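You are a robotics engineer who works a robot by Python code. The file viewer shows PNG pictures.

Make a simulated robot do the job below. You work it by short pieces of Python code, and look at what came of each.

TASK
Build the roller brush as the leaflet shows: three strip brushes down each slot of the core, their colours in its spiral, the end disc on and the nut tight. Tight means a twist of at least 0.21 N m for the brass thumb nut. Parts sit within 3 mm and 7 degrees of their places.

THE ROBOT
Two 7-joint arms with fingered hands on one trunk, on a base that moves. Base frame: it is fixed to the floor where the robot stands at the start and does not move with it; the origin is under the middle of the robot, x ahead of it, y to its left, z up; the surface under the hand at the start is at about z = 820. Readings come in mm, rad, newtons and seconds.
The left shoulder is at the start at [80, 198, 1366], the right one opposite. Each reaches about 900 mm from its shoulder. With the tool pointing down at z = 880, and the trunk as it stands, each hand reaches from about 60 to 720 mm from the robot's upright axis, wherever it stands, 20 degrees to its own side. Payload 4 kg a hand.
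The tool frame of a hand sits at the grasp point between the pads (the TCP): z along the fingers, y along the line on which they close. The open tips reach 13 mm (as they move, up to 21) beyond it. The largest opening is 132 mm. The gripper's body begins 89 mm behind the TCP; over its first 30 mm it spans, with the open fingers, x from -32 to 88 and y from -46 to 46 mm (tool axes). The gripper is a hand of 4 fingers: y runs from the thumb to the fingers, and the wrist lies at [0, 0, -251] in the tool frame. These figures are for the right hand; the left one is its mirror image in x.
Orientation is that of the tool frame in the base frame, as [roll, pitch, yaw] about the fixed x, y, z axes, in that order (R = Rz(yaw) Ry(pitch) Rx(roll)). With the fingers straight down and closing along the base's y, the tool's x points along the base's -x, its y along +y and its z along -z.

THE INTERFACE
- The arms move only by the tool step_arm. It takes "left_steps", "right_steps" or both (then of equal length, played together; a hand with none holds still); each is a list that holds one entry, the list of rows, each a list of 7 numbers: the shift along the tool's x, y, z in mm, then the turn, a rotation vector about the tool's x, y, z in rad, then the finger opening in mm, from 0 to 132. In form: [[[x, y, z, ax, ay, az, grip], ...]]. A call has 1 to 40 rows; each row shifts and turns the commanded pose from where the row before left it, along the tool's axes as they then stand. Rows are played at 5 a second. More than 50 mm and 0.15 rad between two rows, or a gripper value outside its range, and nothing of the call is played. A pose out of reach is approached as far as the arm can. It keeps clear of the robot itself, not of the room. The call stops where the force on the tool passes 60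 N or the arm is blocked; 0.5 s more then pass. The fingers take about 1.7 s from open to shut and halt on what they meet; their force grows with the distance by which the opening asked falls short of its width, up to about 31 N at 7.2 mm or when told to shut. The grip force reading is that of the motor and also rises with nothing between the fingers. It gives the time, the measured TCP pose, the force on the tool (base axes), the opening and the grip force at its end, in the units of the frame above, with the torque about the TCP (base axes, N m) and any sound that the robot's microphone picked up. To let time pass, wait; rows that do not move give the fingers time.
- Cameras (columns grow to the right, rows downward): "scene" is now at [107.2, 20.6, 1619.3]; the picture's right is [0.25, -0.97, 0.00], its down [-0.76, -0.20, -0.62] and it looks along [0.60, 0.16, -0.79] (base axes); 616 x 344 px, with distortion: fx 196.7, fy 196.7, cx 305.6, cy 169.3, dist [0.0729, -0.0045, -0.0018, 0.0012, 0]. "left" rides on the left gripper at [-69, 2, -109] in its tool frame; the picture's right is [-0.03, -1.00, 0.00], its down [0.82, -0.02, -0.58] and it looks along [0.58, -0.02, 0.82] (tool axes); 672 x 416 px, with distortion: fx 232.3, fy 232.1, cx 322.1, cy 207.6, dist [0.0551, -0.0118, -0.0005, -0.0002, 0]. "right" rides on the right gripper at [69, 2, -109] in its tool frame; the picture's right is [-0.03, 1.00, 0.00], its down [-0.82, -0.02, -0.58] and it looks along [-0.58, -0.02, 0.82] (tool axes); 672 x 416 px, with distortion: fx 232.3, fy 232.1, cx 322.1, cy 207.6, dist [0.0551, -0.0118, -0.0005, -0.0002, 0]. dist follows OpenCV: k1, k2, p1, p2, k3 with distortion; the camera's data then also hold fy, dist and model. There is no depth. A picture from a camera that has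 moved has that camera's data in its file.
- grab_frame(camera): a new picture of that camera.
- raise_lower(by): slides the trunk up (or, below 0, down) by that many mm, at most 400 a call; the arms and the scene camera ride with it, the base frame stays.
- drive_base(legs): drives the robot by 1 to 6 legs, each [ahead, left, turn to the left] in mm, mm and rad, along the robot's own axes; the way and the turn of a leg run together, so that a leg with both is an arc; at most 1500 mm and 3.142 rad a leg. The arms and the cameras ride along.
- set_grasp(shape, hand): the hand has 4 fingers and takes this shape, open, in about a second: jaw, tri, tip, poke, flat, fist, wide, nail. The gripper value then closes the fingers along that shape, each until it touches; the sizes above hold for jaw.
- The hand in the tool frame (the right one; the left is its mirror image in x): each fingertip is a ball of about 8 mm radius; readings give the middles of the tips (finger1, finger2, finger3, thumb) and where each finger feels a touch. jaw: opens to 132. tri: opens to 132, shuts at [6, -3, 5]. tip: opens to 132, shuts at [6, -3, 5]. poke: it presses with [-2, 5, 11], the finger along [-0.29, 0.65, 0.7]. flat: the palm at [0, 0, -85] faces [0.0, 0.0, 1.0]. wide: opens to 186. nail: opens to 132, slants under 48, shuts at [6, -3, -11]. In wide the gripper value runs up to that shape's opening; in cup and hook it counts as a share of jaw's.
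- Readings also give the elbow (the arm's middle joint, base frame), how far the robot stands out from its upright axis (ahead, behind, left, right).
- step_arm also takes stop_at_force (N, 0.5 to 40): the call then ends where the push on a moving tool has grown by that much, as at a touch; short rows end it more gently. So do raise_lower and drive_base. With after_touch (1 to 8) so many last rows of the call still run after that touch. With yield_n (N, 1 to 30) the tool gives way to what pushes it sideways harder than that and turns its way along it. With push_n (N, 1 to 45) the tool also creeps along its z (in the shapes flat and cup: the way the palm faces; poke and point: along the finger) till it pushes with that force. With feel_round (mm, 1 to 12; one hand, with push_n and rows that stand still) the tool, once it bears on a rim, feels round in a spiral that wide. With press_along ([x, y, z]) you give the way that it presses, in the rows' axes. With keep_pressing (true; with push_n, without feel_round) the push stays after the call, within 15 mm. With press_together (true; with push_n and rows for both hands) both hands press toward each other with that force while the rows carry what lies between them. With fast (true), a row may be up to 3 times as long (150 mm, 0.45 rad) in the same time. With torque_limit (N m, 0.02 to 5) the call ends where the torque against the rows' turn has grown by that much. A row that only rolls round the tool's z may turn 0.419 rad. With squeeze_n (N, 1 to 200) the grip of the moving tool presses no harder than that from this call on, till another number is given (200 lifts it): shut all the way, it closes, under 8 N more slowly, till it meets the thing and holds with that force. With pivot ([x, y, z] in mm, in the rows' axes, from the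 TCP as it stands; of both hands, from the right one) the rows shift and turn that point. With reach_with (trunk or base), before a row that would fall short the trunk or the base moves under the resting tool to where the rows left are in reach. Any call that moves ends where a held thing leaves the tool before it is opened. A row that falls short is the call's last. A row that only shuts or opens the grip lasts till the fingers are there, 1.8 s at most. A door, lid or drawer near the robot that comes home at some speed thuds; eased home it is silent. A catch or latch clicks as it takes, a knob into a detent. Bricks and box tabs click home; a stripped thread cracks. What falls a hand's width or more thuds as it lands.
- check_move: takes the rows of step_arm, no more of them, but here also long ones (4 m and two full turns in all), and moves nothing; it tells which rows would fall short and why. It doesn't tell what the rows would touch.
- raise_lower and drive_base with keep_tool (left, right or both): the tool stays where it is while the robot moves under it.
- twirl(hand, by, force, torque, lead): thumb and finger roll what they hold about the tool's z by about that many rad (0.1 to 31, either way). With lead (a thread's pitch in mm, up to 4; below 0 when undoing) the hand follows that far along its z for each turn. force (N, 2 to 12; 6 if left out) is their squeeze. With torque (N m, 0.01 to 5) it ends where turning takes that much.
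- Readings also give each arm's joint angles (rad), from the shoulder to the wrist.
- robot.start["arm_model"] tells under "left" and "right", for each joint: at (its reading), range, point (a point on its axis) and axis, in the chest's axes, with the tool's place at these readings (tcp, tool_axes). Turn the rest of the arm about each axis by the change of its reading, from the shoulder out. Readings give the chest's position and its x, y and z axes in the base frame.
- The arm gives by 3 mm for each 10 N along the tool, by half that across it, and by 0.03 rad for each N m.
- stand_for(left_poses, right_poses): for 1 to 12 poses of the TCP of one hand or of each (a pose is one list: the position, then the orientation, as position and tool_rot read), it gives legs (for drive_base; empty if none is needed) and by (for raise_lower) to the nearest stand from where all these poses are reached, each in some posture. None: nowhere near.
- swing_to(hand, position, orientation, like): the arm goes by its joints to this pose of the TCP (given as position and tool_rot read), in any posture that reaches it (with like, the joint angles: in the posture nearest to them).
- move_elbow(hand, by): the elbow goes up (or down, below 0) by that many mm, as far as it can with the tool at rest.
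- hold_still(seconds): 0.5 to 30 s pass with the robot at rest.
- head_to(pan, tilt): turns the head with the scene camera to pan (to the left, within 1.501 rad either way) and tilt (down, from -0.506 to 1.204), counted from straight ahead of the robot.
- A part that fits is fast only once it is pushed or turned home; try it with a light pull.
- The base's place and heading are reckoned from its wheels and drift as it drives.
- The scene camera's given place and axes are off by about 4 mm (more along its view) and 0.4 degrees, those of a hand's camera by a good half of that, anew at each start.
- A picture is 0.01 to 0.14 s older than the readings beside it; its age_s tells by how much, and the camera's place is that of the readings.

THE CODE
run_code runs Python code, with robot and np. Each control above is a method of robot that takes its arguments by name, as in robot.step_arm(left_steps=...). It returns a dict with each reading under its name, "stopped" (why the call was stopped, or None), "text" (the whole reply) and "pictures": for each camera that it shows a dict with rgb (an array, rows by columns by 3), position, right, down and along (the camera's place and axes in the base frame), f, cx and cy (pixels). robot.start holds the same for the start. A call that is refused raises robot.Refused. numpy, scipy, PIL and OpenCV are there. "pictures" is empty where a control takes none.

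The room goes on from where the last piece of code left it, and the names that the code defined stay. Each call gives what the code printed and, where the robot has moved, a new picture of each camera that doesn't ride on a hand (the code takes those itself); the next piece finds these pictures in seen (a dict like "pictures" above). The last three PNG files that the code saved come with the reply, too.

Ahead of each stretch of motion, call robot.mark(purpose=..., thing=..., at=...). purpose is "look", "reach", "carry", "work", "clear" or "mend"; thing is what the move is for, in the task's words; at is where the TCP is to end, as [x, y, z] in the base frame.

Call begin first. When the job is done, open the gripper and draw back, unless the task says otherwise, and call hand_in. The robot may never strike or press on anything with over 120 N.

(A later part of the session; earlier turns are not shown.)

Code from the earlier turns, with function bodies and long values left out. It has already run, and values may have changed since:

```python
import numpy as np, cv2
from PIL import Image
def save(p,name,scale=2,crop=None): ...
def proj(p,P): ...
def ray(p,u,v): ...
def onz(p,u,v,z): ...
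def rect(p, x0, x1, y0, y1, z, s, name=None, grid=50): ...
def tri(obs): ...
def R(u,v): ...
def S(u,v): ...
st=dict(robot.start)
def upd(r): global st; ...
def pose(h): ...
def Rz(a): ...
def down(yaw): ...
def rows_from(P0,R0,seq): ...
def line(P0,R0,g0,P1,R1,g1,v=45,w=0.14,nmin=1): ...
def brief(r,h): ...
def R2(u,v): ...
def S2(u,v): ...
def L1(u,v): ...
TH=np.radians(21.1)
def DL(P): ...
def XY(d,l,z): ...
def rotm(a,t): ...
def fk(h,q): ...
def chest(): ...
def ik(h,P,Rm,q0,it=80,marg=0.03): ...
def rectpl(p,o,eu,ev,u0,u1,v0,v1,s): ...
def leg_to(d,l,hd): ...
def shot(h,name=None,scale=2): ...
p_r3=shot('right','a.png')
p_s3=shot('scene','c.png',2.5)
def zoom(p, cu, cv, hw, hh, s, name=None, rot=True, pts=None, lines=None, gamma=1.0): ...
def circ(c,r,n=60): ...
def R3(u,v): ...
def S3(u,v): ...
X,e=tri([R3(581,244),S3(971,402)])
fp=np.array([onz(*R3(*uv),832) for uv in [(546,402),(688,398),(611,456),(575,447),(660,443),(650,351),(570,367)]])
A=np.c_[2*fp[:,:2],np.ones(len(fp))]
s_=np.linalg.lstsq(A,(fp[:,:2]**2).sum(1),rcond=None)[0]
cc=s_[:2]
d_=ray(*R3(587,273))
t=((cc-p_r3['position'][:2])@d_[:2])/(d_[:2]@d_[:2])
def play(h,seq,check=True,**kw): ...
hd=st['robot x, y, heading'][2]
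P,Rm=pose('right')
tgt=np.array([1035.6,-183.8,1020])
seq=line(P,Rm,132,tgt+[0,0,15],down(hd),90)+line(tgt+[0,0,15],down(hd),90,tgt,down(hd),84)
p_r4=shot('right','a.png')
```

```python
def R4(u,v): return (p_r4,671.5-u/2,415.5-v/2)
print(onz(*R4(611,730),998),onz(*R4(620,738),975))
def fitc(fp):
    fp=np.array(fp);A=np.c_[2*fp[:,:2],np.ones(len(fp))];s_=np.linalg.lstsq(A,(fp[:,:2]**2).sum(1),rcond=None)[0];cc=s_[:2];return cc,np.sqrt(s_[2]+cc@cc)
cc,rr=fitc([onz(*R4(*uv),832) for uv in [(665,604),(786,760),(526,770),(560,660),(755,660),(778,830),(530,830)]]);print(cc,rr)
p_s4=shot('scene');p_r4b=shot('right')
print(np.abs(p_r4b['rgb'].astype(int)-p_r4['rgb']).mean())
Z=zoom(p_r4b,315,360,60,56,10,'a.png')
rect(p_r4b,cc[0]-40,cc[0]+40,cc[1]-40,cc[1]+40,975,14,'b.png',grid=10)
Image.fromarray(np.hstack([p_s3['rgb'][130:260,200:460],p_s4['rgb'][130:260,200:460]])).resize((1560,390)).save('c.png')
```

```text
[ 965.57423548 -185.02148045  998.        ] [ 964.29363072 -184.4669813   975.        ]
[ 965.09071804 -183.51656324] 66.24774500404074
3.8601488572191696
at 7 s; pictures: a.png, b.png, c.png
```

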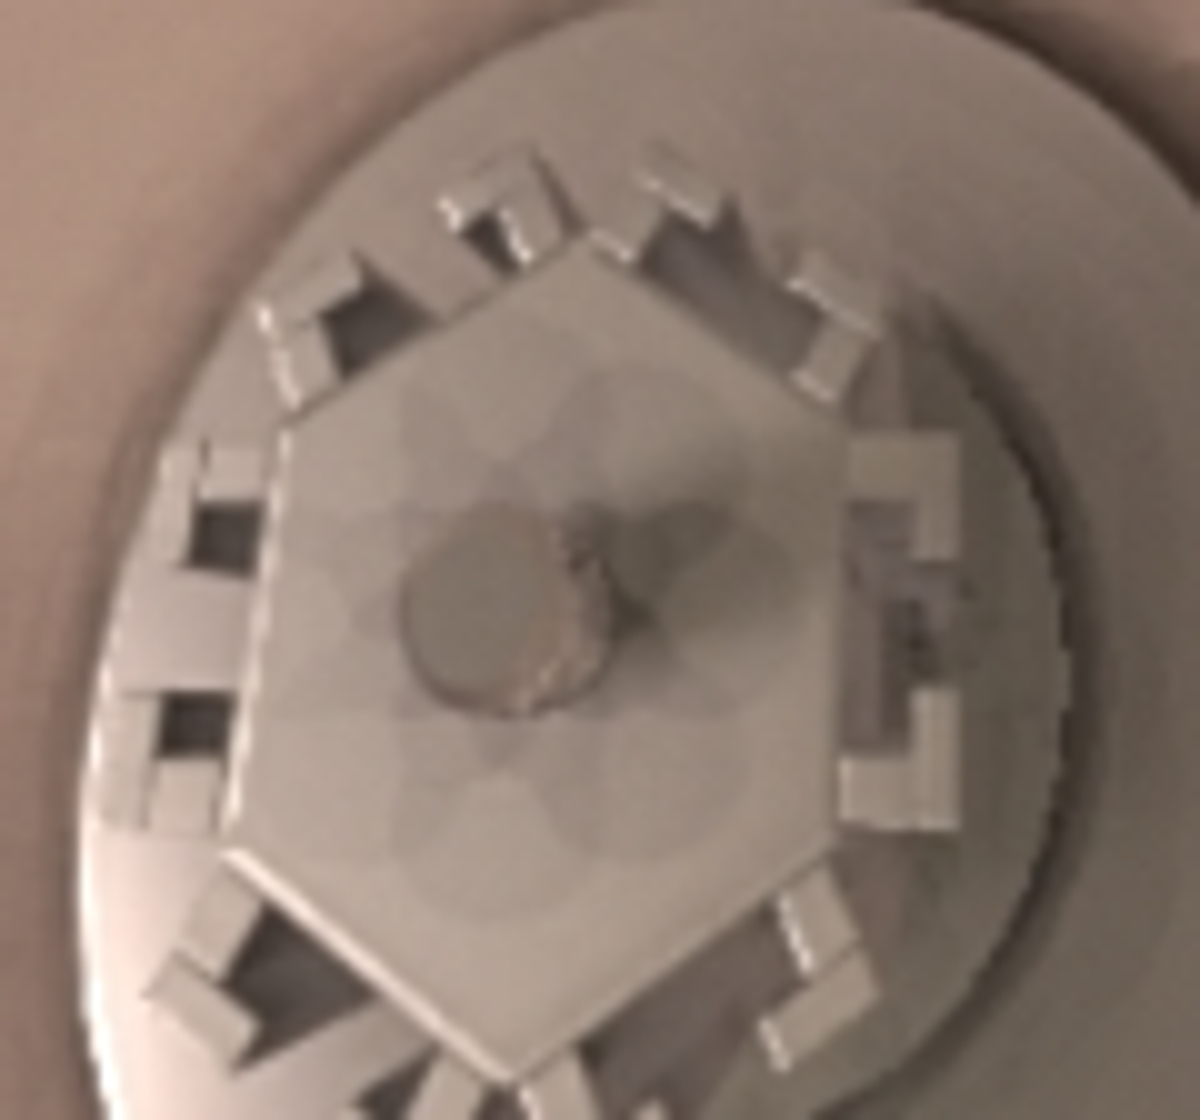

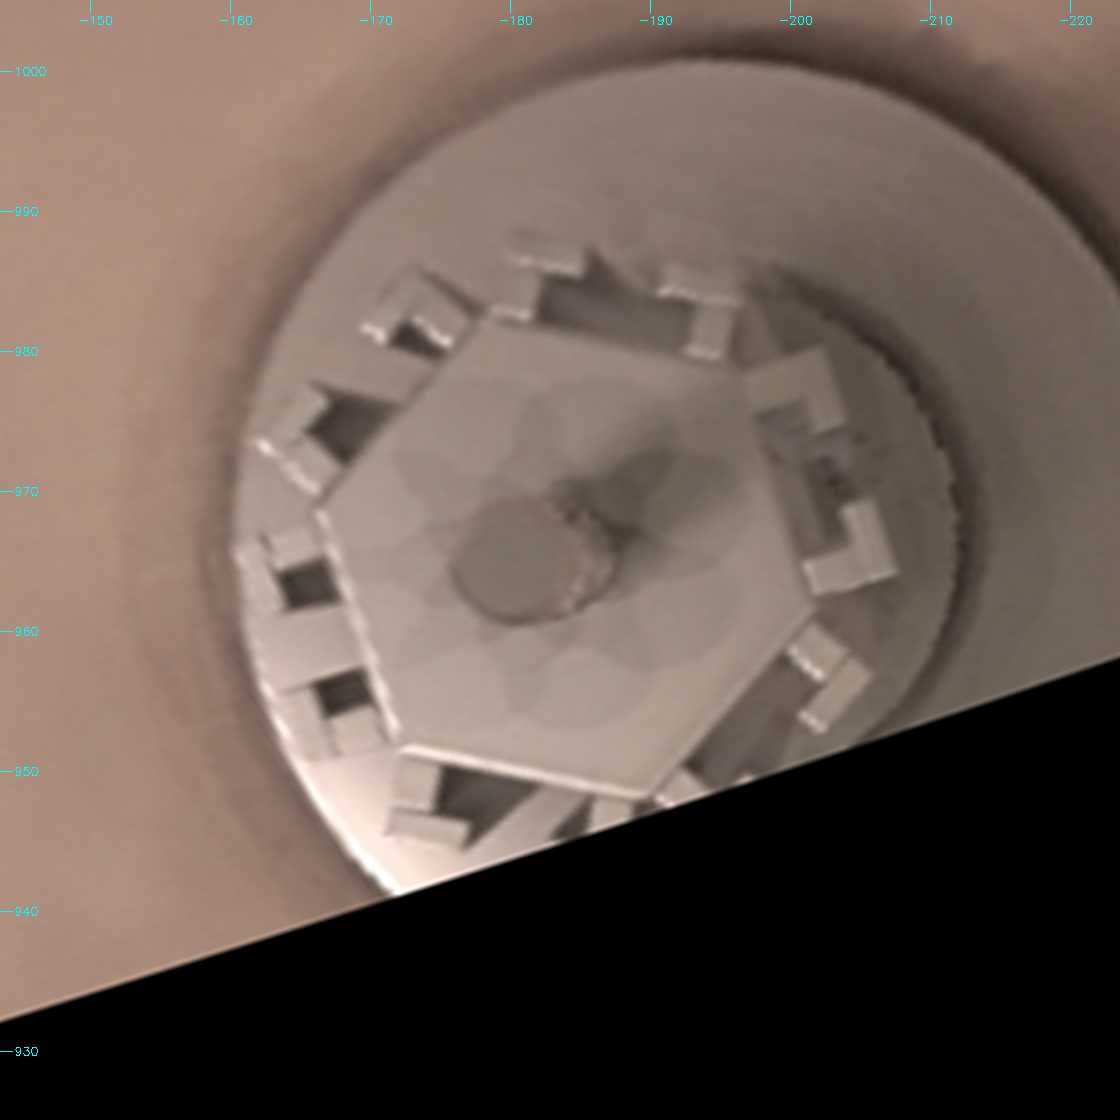

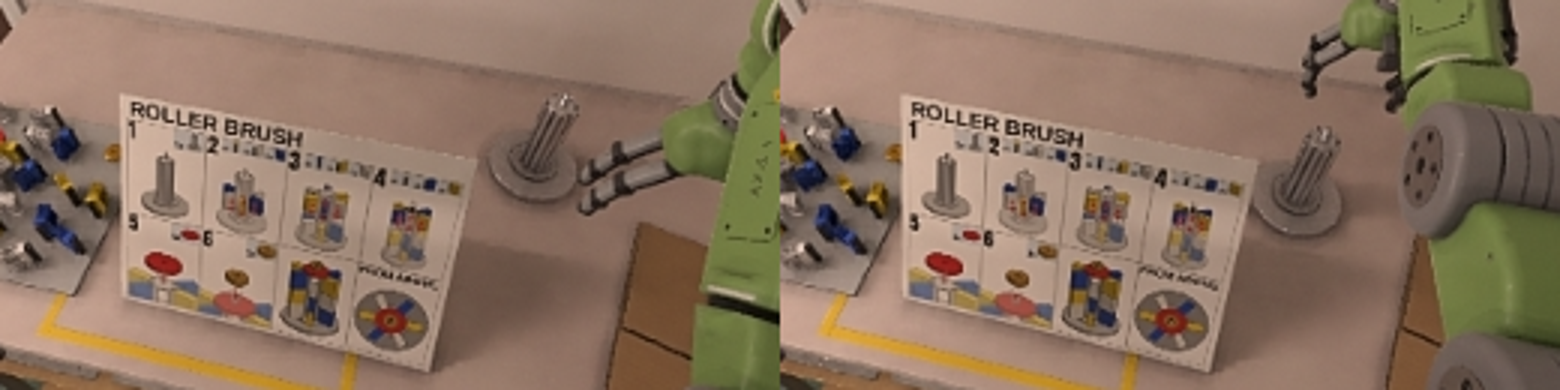

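```python
C=np.array([964.7,-184.2]); yaw=np.radians(17)
P,Rm=pose('right')
tgt=np.array([*C,1012])
robot.mark(purpose='reach',thing='core',at=[*C,945])
play('right',line(P,Rm,84,tgt+[0,0,6],down(yaw),84,v=36)+[(tgt-[0,0,12],down(yaw),84)])
p=shot('right');p_r5=p
Z=zoom(p,345,270,70,60,9,'b.png',lines=[circ([*C,832],65),circ([*C,975],22.7),circ([*C,998],4)])
```

```text
right t 9.1 stop None pos [965.4, -183.3, 997.1] rot [-3.14, 0.003, -2.844] F [0.4, -0.6, 0.1] T [-0.01, 0.0, -0.02] w 83.8 gf 0.1
["right joints allow a turn about the tool's z of: [2.269, -4.014]"]
at 9 s; pictures: scene, b.png
```

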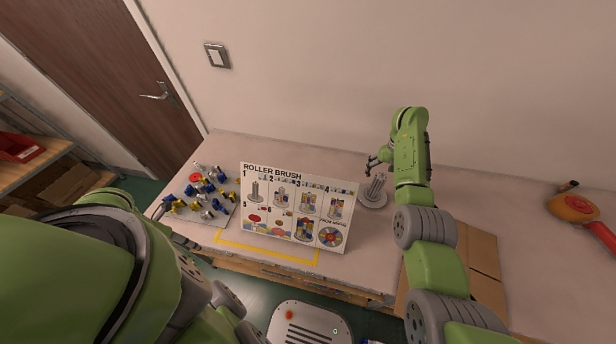

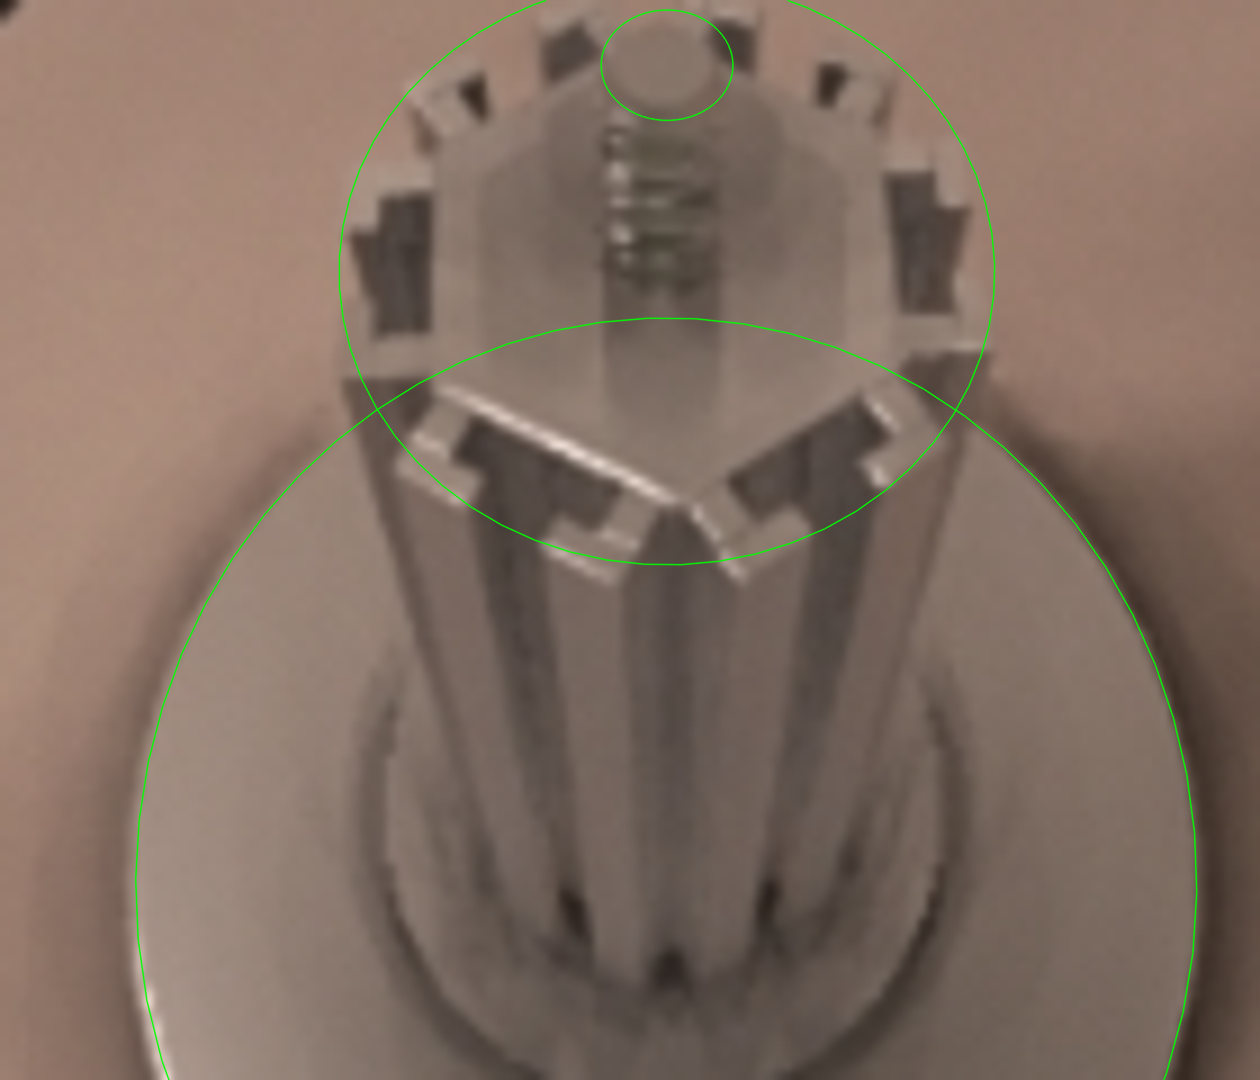

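```python
P,Rm=pose('right')
tgt=np.array([964.7,-183.9,942])
r=play('right',line(P,Rm,84,tgt,down(yaw),66,v=25)+[(tgt,down(yaw),20)])
print(r['text'])
p_r6=shot('right','a.png')
```

```text
right t 11.6 stop None pos [961.3, -185.8, 942.8] rot [-3.14, 0.005, -2.841] F [-7.9, -1.8, -0.1] T [0.02, -0.23, 0.17] w 25.3 gf 26.0
["right joints allow a turn about the tool's z of: [2.094, -4.014]"]
time: 11.6
left_position: [336.4, 243.6, 984.9]
left_tool_rot: [-3.14, -0.001, -2.791]
left_ft_force: [-0.6, -0.1, 0.0]
left_ft_torque: [-0.02, 0.0, 0.02]
left_gripper_width: 132.1
left_grip_force: 0.0
left_shape: jaw
left_fingertips: [[-18.3, 72.9, 4.5], [18.4, 73.7, 4.3], [18.1, -74.0, 4.8], [-18.4, -73.9, 4.6]]
left_joint angles: [1.169, -0.81, 1.405, 1.445, 1.911, 2.791, 2.313]
left_elbow: [323.6, -44.1, 1130.1]
right_position: [961.3, -185.8, 942.8]
right_tool_rot: [-3.14, 0.005, -2.841]
right_ft_force: [-7.9, -1.8, -0.1]
right_ft_torque: [0.02, -0.23, 0.17]
right_gripper_width: 25.3
right_grip_force: 26.0
right_shape: jaw
right_fingertips: [[17.5, 11.0, 1.3], [-17.4, 23.3, 4.0], [-17.9, -22.9, 5.8], [20.0, -10.3, 1.0]]
right_touch: [[14.7, 7.9, 2.1], [-19.2, 19.3, 4.0], [-17.0, -20.1, 5.8], [16.2, -8.1, 1.4]]
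right_joint angles: [-0.084, 0.506, 0.588, 0.66, 2.375, 2.18, 0.941]
right_elbow: [677.7, -314.4, 1176.9]
right joints allow a turn about the tool's z of: [2.094, -4.014]
trunk travel left (down, up): [-775.0, 65.0]
robot x, y, heading: [313.3, -263.9, 0.352]
stands out: [693.0, 275.0, 549.0, 275.0]
chest position: [314.7, -260.3, 1366.2]
chest axes: [[0.939, 0.344, -0.0007], [-0.344, 0.939, -0.0006], [0.0004, 0.0008, 1.0]]
head pan, tilt: [0.253, 0.901]
at 12 s; pictures: scene, a.png
```

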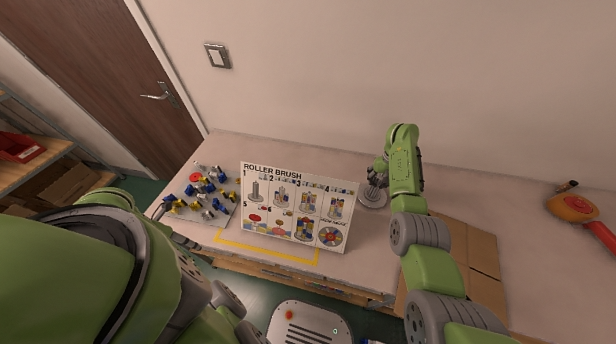

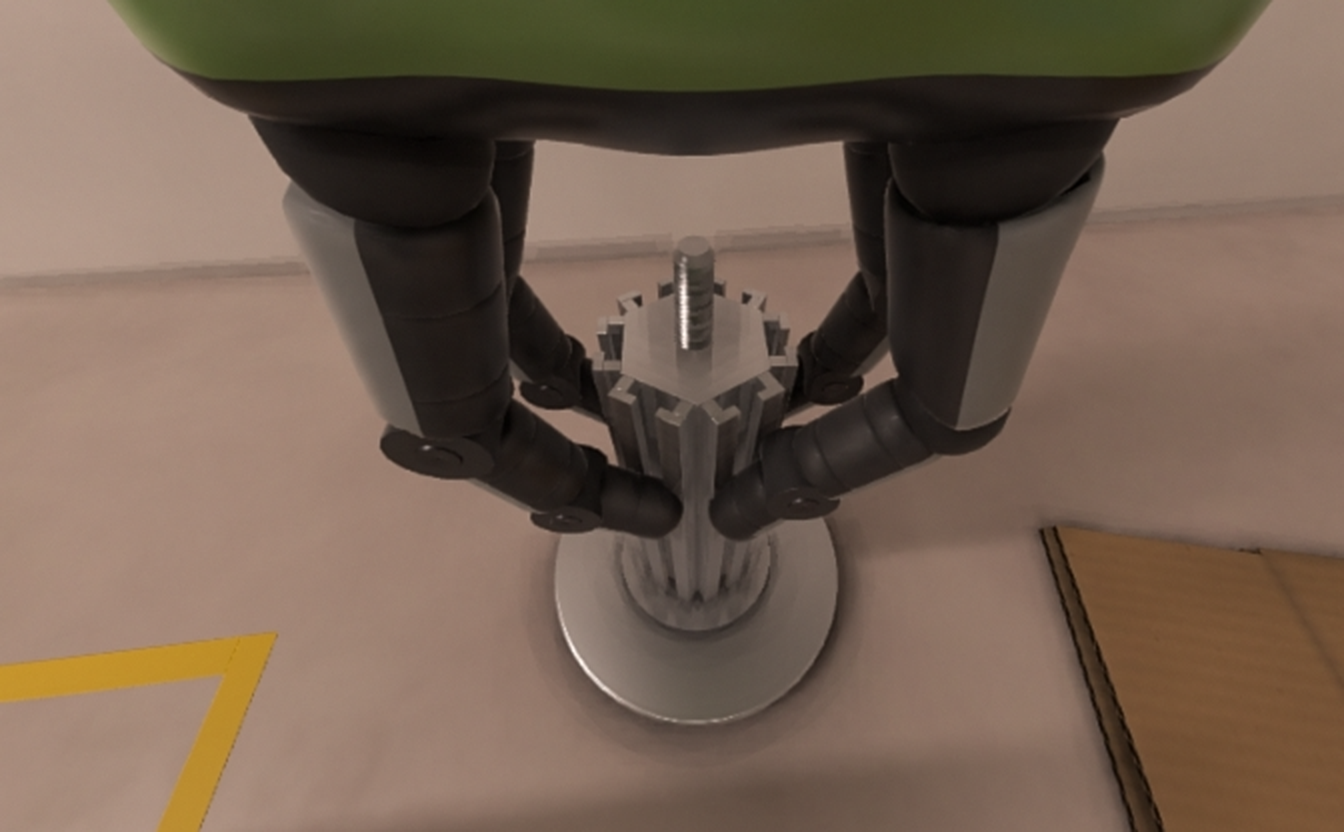

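```python
robot.mark(purpose='carry',thing='core',at=[1000,-170,1000])
rows=[[0,0,-3,0,0,0,0],[0,0,-5,0,0,0,0],[0,0,-8,0,0,0,0],[0,0,-10,0,0,0,0]]
r=upd(robot.step_arm(right_steps=[rows]));brief(r,'right');print(r['right_fingertips'],r.get('right_touch'))
p_r7=shot('right','a.png')
```

```text
right t 12.9 stop None pos [965.4, -186.0, 970.0] rot [3.136, -0.003, -2.845] F [0.5, 0.8, -21.8] T [0.05, -0.04, 0.01] w 23.2 gf 31.0
[[17.4, 10.8, 2.5], [-18.6, 22.2, 4.4], [-17.9, -22.9, 5.8], [21.2, -7.2, -0.4]] [[14.3, 8.0, 5.4], [-17.7, 19.1, 6.0], [-18.1, -20.8, 5.7], [16.8, -5.9, 1.4]]
at 13 s; pictures: scene, a.png
```

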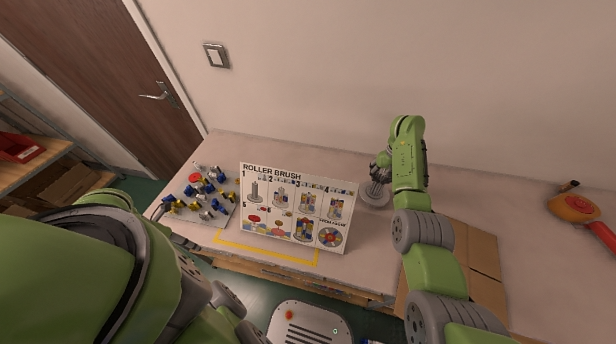

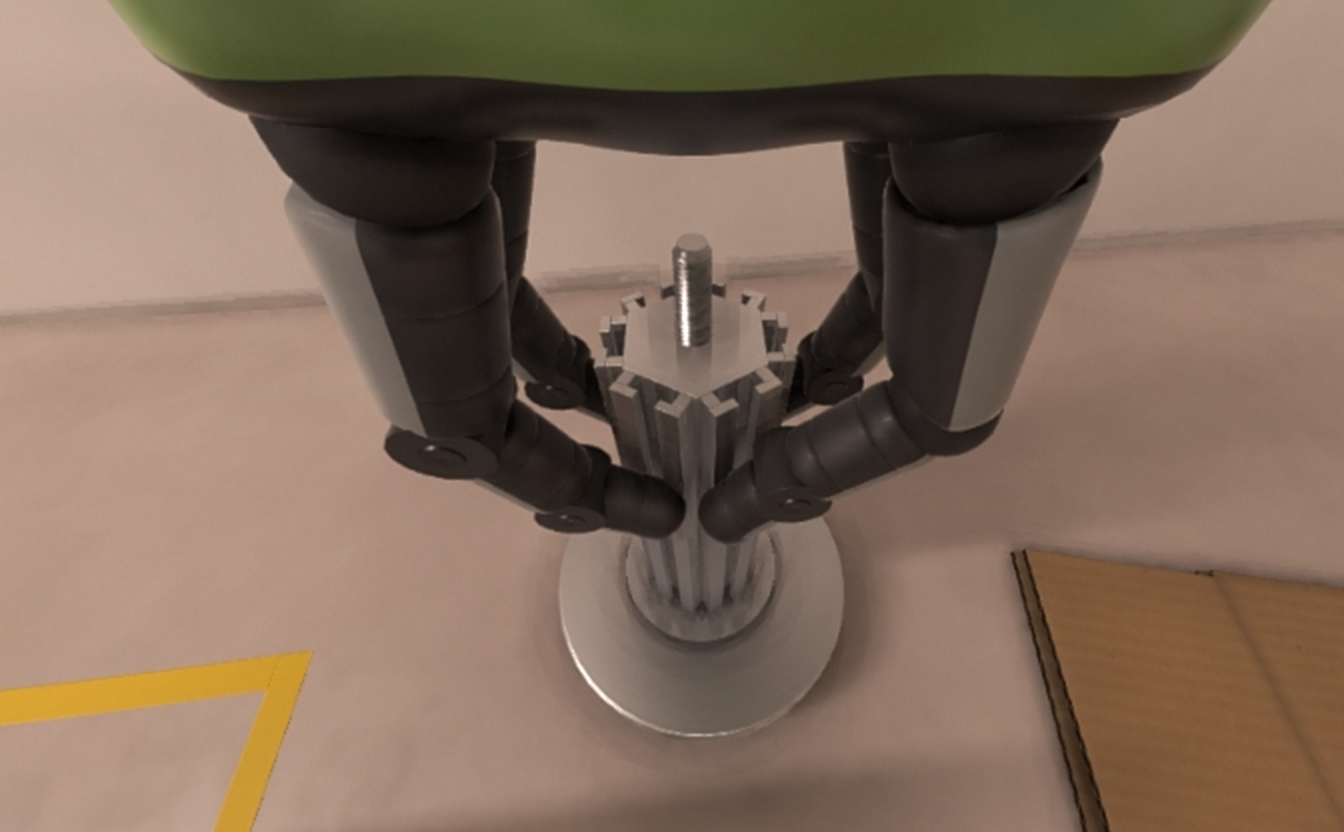

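```python
q0=np.array(st['left_joint angles'])
# left hand: camera at tool -x ; down(yaw) has tool -x along azimuth yaw
for dist in [400,450,500]:
  for z in [915,970,1030]:
    out=[]
    for pitch in ['free']:
        P=np.array([77+dist,196,z-1364-20.])
        q,ok=ik('left',P,down(np.pi),np.array([0,0,1.0,1.0,2.1,2.5,0]))
        out.append((ok,q.round(2)))
    print(dist,z,out,'dead psi',np.degrees(np.pi-q[6]-np.pi).round())
print(DL(st['right_position']),st['robot x, y, heading'])
```

```text
400 915 [(True, array([-0.  , -0.16,  0.77,  1.29,  2.2 ,  2.44,  0.63]))] dead psi -36.0
400 970 [(True, array([-0.  , -0.22,  1.  ,  1.22,  2.02,  2.67,  0.45]))] dead psi -26.0
400 1030 [(True, array([-0.  , -0.31,  1.36,  1.  ,  1.88,  2.83,  0.31]))] dead psi -17.0
450 915 [(True, array([-0.  ,  0.06,  0.66,  1.14,  2.26,  2.37,  0.69]))] dead psi -39.0
450 970 [(True, array([-0.  ,  0.01,  0.86,  1.09,  2.09,  2.59,  0.52]))] dead psi -30.0
450 1030 [(True, array([-0.  , -0.02,  1.13,  0.95,  1.89,  2.81,  0.32]))] dead psi -18.0
500 915 [(True, array([-0.  ,  0.29,  0.51,  0.99,  2.33,  2.26,  0.76]))] dead psi -44.0
500 970 [(True, array([-0.  ,  0.26,  0.69,  0.97,  2.18,  2.47,  0.61]))] dead psi -35.0
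500 1030 [(True, array([-0.  ,  0.24,  0.9 ,  0.87,  2.  ,  2.69,  0.43]))] dead psi -25.0
[ 833.71393621 -521.07027604  970.        ] [313.6, -263.9, 0.352]
at 13 s; pictures: none, as the robot has not moved
```

```python
robot.mark(purpose='carry',thing='core',at=list(XY(895,160,945)))
P,Rm=pose('right')
seq=line(P,Rm,0,XY(897,-515,985),down(np.radians(17+13.5)),0,v=14)
r=play('right',seq);print(r['right_fingertips'])
x,y,a=st['robot x, y, heading']; d0,l0,_=DL([x,y,0])
lg=leg_to(d0,l0+675,a-TH);print(lg)
r=upd(robot.drive_base(legs=[lg]));brief(r,'right');print(r['right_fingertips'],r['robot x, y, heading'],DL(r['right_position']))
p_r8=shot('right','a.png');p_s8=shot('scene','b.png',2.5)
```

```text
right t 14.5 stop None pos [1023.6, -155.9, 982.8] rot [-3.141, -0.006, -2.605] F [0.1, -0.3, -23.0] T [0.01, 0.09, 0.03] w 23.1 gf 30.7
["right joints allow a turn about the tool's z of: [2.094, -3.84]"]
[[18.4, 9.9, 1.8], [-18.6, 22.2, 4.4], [-17.9, -22.9, 5.8], [21.2, -7.2, -0.4]]
[-10.978034691511889, 674.9107220620457, 0.0]
right t 18.7 stop None pos [784.2, 468.9, 983.4] rot [3.141, -0.002, -2.608] F [0.5, 0.4, -23.2] T [-0.01, 0.05, 0.0] w 23.1 gf 30.7
[[18.4, 9.9, 1.8], [-18.6, 22.2, 4.4], [-17.9, -22.9, 5.8], [21.2, -7.2, -0.4]] [68.0, 366.1, 0.348] [900.42466534 155.15241555 983.4       ]
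at 19 s; pictures: scene, a.png, b.png
```

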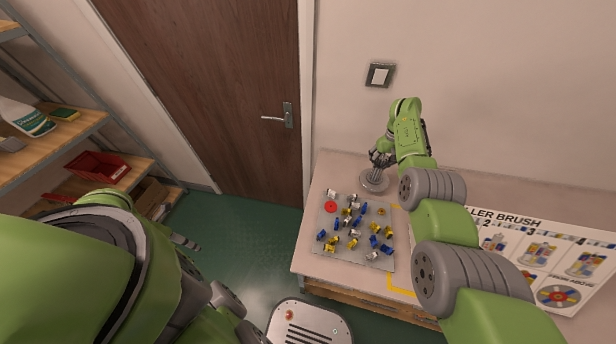

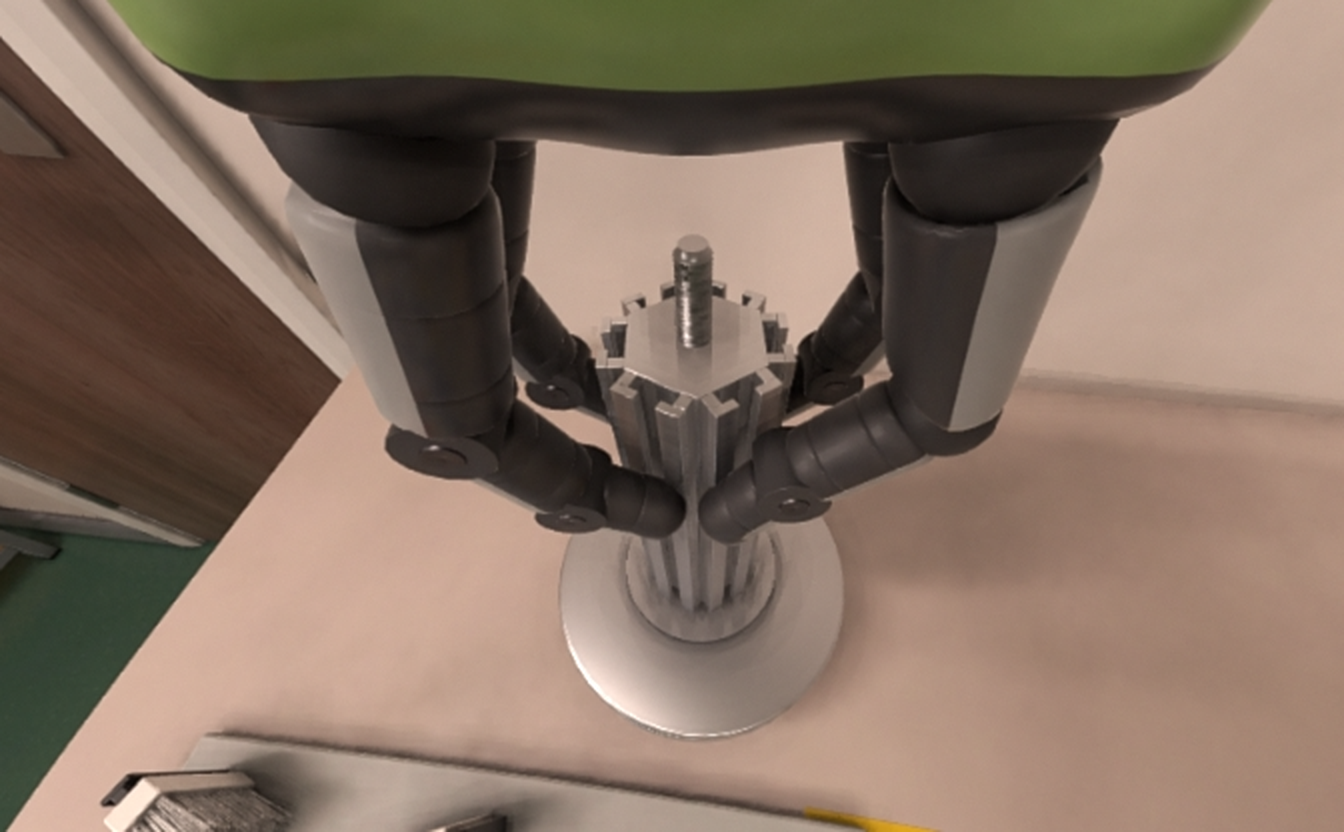

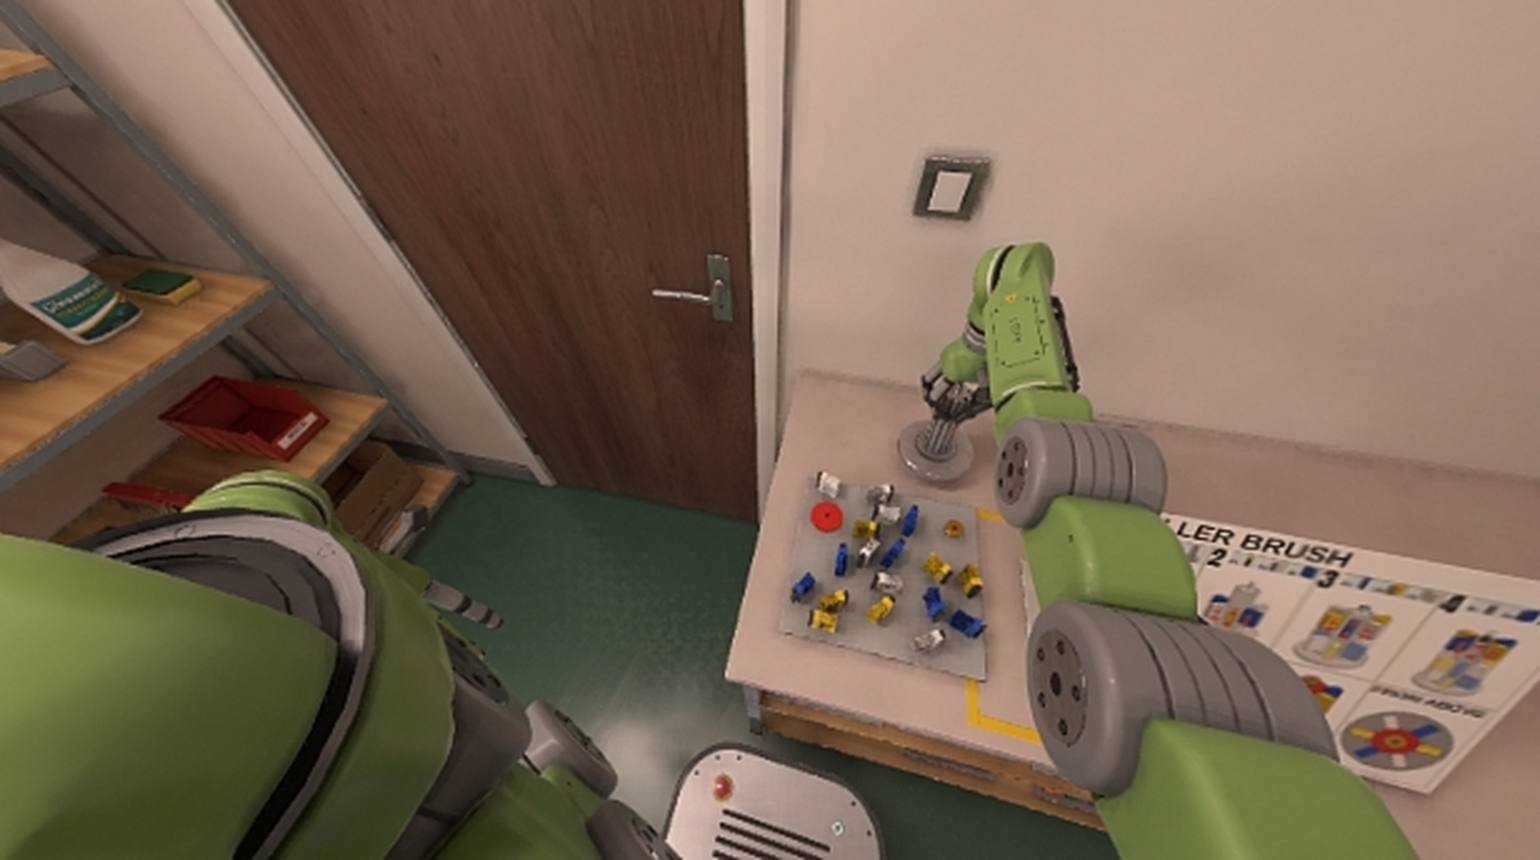

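```python
def R8(u,v): return (p_r8,671.5-u/2,415.5-v/2)
e1=DL(onz(*R8(207,736),823));e2=DL(onz(*R8(805,816),823));print(e1,e2)
cc,rr=fitc([onz(*R8(*uv),872) for uv in [(560,600),(843,600),(700,736),(600,700),(805,700),(575,540),(830,530)]]);print(DL([*cc,0]),rr)
assert DL([*cc,0])[0]-66>max(e1[0],e2[0])+5
r=upd(robot.step_arm(right_steps=[[[0,0,16,0,0,0,0],[0,0,12,0,0,0,0]]+[[0,0,3,0,0,0,0]]*6],stop_at_force=14));brief(r,'right')
```

```text
[809.2598123  370.37713405 823.        ] [816.22291744  96.30691541 823.        ]
[898.51363376 152.12496861   0.        ] 64.68834461306604
right t 21.6 stop stopped in row 8 (right hand): the force on the tool changed by as much as was asked; the commanded pose now lies on the row's line, as far along as the tool got pos [782.8, 468.3, 948.1] rot [3.141, -0.002, -2.608] F [-1.5, -1.5, -17.2] T [0.03, 0.0, -0.01] w 23.1 gf 31.2
at 22 s; pictures: scene
```

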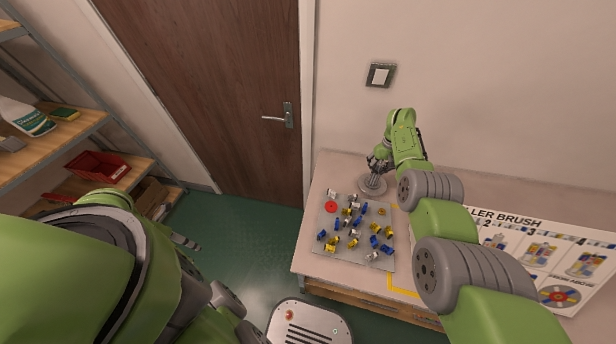

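```python
r=upd(robot.step_arm(right_steps=[[[0,0,2,0,0,0,0],[0,0,2,0,0,0,0]]]));brief(r,'right')
robot.mark(purpose='clear',thing='core',at=list(XY(640,190,1030)))
r=upd(robot.step_arm(right_steps=[[[0,0,0,0,0,0,90]]]));brief(r,'right')
P,Rm=pose('right')
play('right',line(P,Rm,90,P+[0,0,85],Rm,110,v=30))
p_r9=shot('right','a.png')
```

```text
right t 22.5 stop None pos [783.1, 468.2, 948.1] rot [-3.142, -0.001, -2.608] F [-3.8, -2.7, -12.0] T [0.01, 0.23, 0.0] w 23.1 gf 31.3
right t 25.2 stop None pos [780.7, 468.3, 950.2] rot [-3.138, 0.0, -2.608] F [-0.2, -0.6, -0.1] T [0.0, 0.0, 0.0] w 90.5 gf 0.0
right t 26.3 stop None pos [783.1, 468.0, 1030.0] rot [-3.138, 0.0, -2.608] F [0.2, 0.1, 0.0] T [0.0, 0.01, 0.0] w 106.9 gf 0.0
["right joints allow a turn about the tool's z of: [2.269, -3.84]"]
at 26 s; pictures: scene, a.png
```

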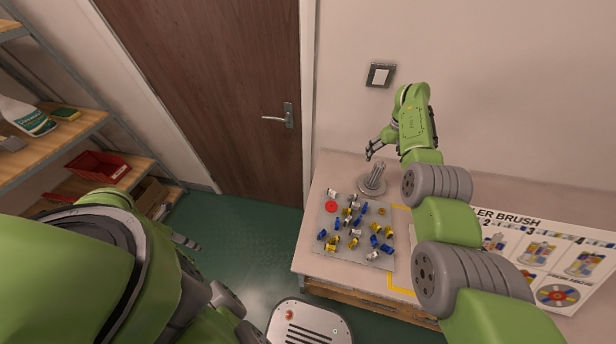

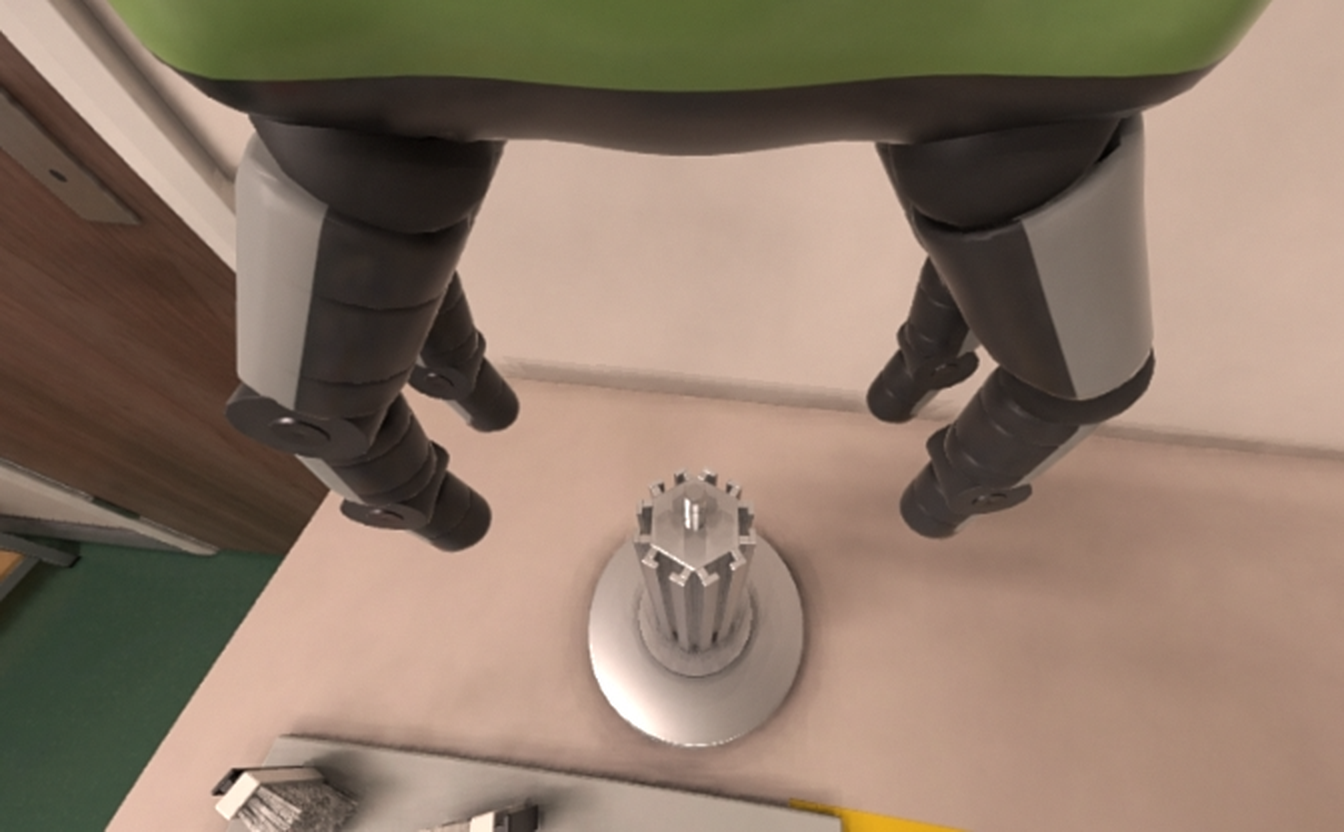

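```python
def S8(u,v): return (p_s8,u/2.5-0.5,v/2.5-0.5)
for n,o,z in [('tab corner',S8(727,679),820),('tab back',S8(803,372),820),('leg',S8(752,733),0),('shelf',S8(468,482),0),('shelf2',S8(400,560),0),('door',S8(555,485),0),('door2',S8(755,522),0)]:
    print(n,DL(onz(*o,z)).round())
def RF(a,b,z):
    x,y,h=st['robot x, y, heading']; return Rz(h)@np.array([a,b,z],float)+[x,y,0]
hd=st['robot x, y, heading'][2]
Pr,Rr=pose('right');Pl,Rl=pose('left')
tr=RF(345,-170,985); tl=RF(340,150,1000)
mid=Pr+(tr-Pr)*0.3; mid[2]=1028
n=18
def sm(t): return t*t*(3-2*t)*0.5+0.5*t
ts=sm(np.arange(1,n+1)/n)
seqr=[(Pr+(tr-Pr)*t+[0,0,(Pr[2]-tr[2])*(t-t**3)],down(np.radians(30.5)+(hd-np.radians(30.5))*t),107) for t in ts]
n=24
ts2=np.arange(1,n+1)/n
seql=[(Pl+(tl-Pl)*t,down(hd-np.pi*t),132) for t in ts2]
seqr+= [seqr[-1]]*(n-len(seqr))
rr_,rl_=rows_from(Pr,Rr,seqr),rows_from(Pl,Rl,seql)
print(robot.check_move(right_steps=[rr_],left_steps=[rl_])['text'])
```

```text
tab corner [453. 424. 820.]
tab back [1089.  430.  820.]
leg [486. 415.   0.]
shelf [1024. 1653.    0.]
shelf2 [ 707. 1685.    0.]
door [1083. 1335.    0.]
door2 [1104.  562.    0.]
left hand would fall short: row 5, 6, 7, 8, 9, 10, 11, 12, 13, 14, 15, 16, 17, 18 (row 5: the arm would meet the robot's body; short by 15.0 mm and 0.14 rad; another posture of the arm reaches the last pose; with reach_with the robot looks for a place from which the rows are in reach)
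left fingertips at the last pose, as now bent (base frame): [[344.0, 546.0, 995.0], [378.0, 558.0, 995.0], [327.0, 697.0, 995.0], [293.0, 685.0, 995.0]]
right fingertips at the last pose, as now bent (base frame): [[411.0, 377.0, 979.0], [445.0, 389.0, 979.0], [487.0, 273.0, 978.0], [452.0, 259.0, 978.0]]
at 26 s; pictures: scene
```

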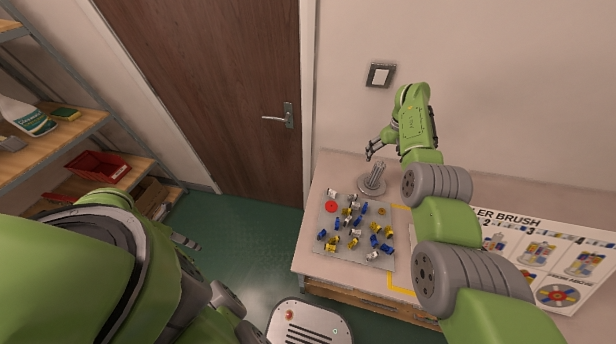

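```python
def shoulder(h): return RF(79,198 if h=='left' else -198,0)
def polar(h,P0,P1,t):
    S_=shoulder(h)[:2];a=P0[:2]-S_;b=np.array(P1[:2])-S_
    a0=np.arctan2(a[1],a[0]);da=(np.arctan2(b[1],b[0])-a0+np.pi)%(2*np.pi)-np.pi
    r=np.linalg.norm(a)*(1-t)+np.linalg.norm(b)*t
    return np.array([*(S_+r*np.array([np.cos(a0+da*t),np.sin(a0+da*t)])),P0[2]*(1-t)+P1[2]*t])
def short(c): return 'fall short' in c['text']
tl=RF(410,150,1000)
seql=[(polar('left',Pl,tl,t),down(hd-np.pi*t),132) for t in ts2]
rl_=rows_from(Pl,Rl,seql)
c=robot.check_move(right_steps=[rr_],left_steps=[rl_]);print(c['text'])
if not short(c):
    robot.mark(purpose='clear',thing='core',at=list(tr))
    r=upd(robot.step_arm(right_steps=[rr_],left_steps=[rl_]));brief(r,'right');brief(r,'left');print(r['left_joint angles'],tl,tr)
    p_r10=shot('right','a.png');p_l10=shot('left','b.png')
```

```text
left hand would fall short: row 5, 6, 7, 8, 9, 10, 11, 12, 13 (row 5: the arm would meet the robot's body; short by 6.0 mm and 0.052 rad; another posture of the arm reaches the last pose; with reach_with the robot looks for a place from which the rows are in reach)
left fingertips at the last pose, as now bent (base frame): [[410.0, 571.0, 995.0], [443.0, 583.0, 995.0], [393.0, 722.0, 995.0], [359.0, 710.0, 995.0]]
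right fingertips at the last pose, as now bent (base frame): [[411.0, 377.0, 979.0], [445.0, 389.0, 979.0], [487.0, 273.0, 978.0], [452.0, 259.0, 978.0]]
at 26 s; pictures: scene
```

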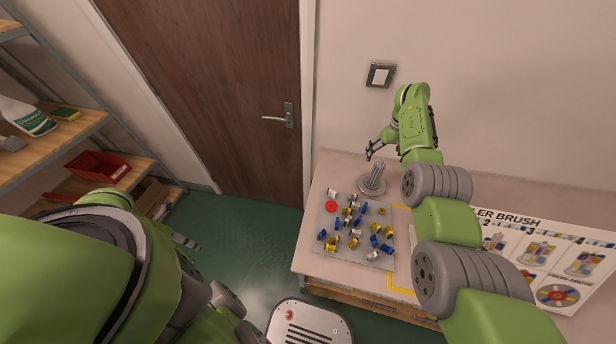

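```python
tl=RF(450,170,1000)
S_=shoulder('left')
def pl(t):
    P=polar('left',Pl,tl,t); v=P-S_; v[2]=0; r=np.linalg.norm(v)
    r0=np.linalg.norm((Pl-S_)[:2]); r1=np.linalg.norm((tl-S_)[:2])
    rn=r0+(r1-r0)*(1-(1-t)**5)
    return P+v/r*(rn-r)
seql=[(pl(t),down(hd-np.pi*t),132) for t in ts2]
rl_=rows_from(Pl,Rl,seql)
c=robot.check_move(right_steps=[rr_],left_steps=[rl_]);print(c['text'])
if not short(c):
    robot.mark(purpose='clear',thing='core',at=list(tr))
    r=upd(robot.step_arm(right_steps=[rr_],left_steps=[rl_]));brief(r,'right');brief(r,'left');print(r['left_joint angles'],tl,tr)
    p_r10=shot('right','a.png');p_l10=shot('left','b.png')
```

```text
every row is in reach
left fingertips at the last pose, as now bent (base frame): [[440.0, 603.0, 995.0], [474.0, 615.0, 995.0], [424.0, 754.0, 995.0], [390.0, 742.0, 995.0]]
right fingertips at the last pose, as now bent (base frame): [[411.0, 377.0, 979.0], [445.0, 389.0, 979.0], [487.0, 273.0, 978.0], [452.0, 259.0, 978.0]]
right t 32.2 stop None pos [450.3, 325.6, 983.1] rot [-3.139, -0.005, -2.794] F [0.4, 0.1, -0.2] T [0.02, 0.01, -0.01] w 107.7 gf 0.1
left t 32.2 stop None pos [430.2, 679.0, 1000.8] rot [-3.141, 0.003, 0.348] F [0.8, -0.3, -0.1] T [0.0, 0.01, -0.01] w 132.1 gf 0.0
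[-0.073, -0.6, 1.63, 0.937, 2.089, 2.587, 0.59] [ 432.95235899  679.46789684 1000.        ] [450.19266127 324.04171326 985.        ]
at 32 s; pictures: scene, a.png, b.png
```

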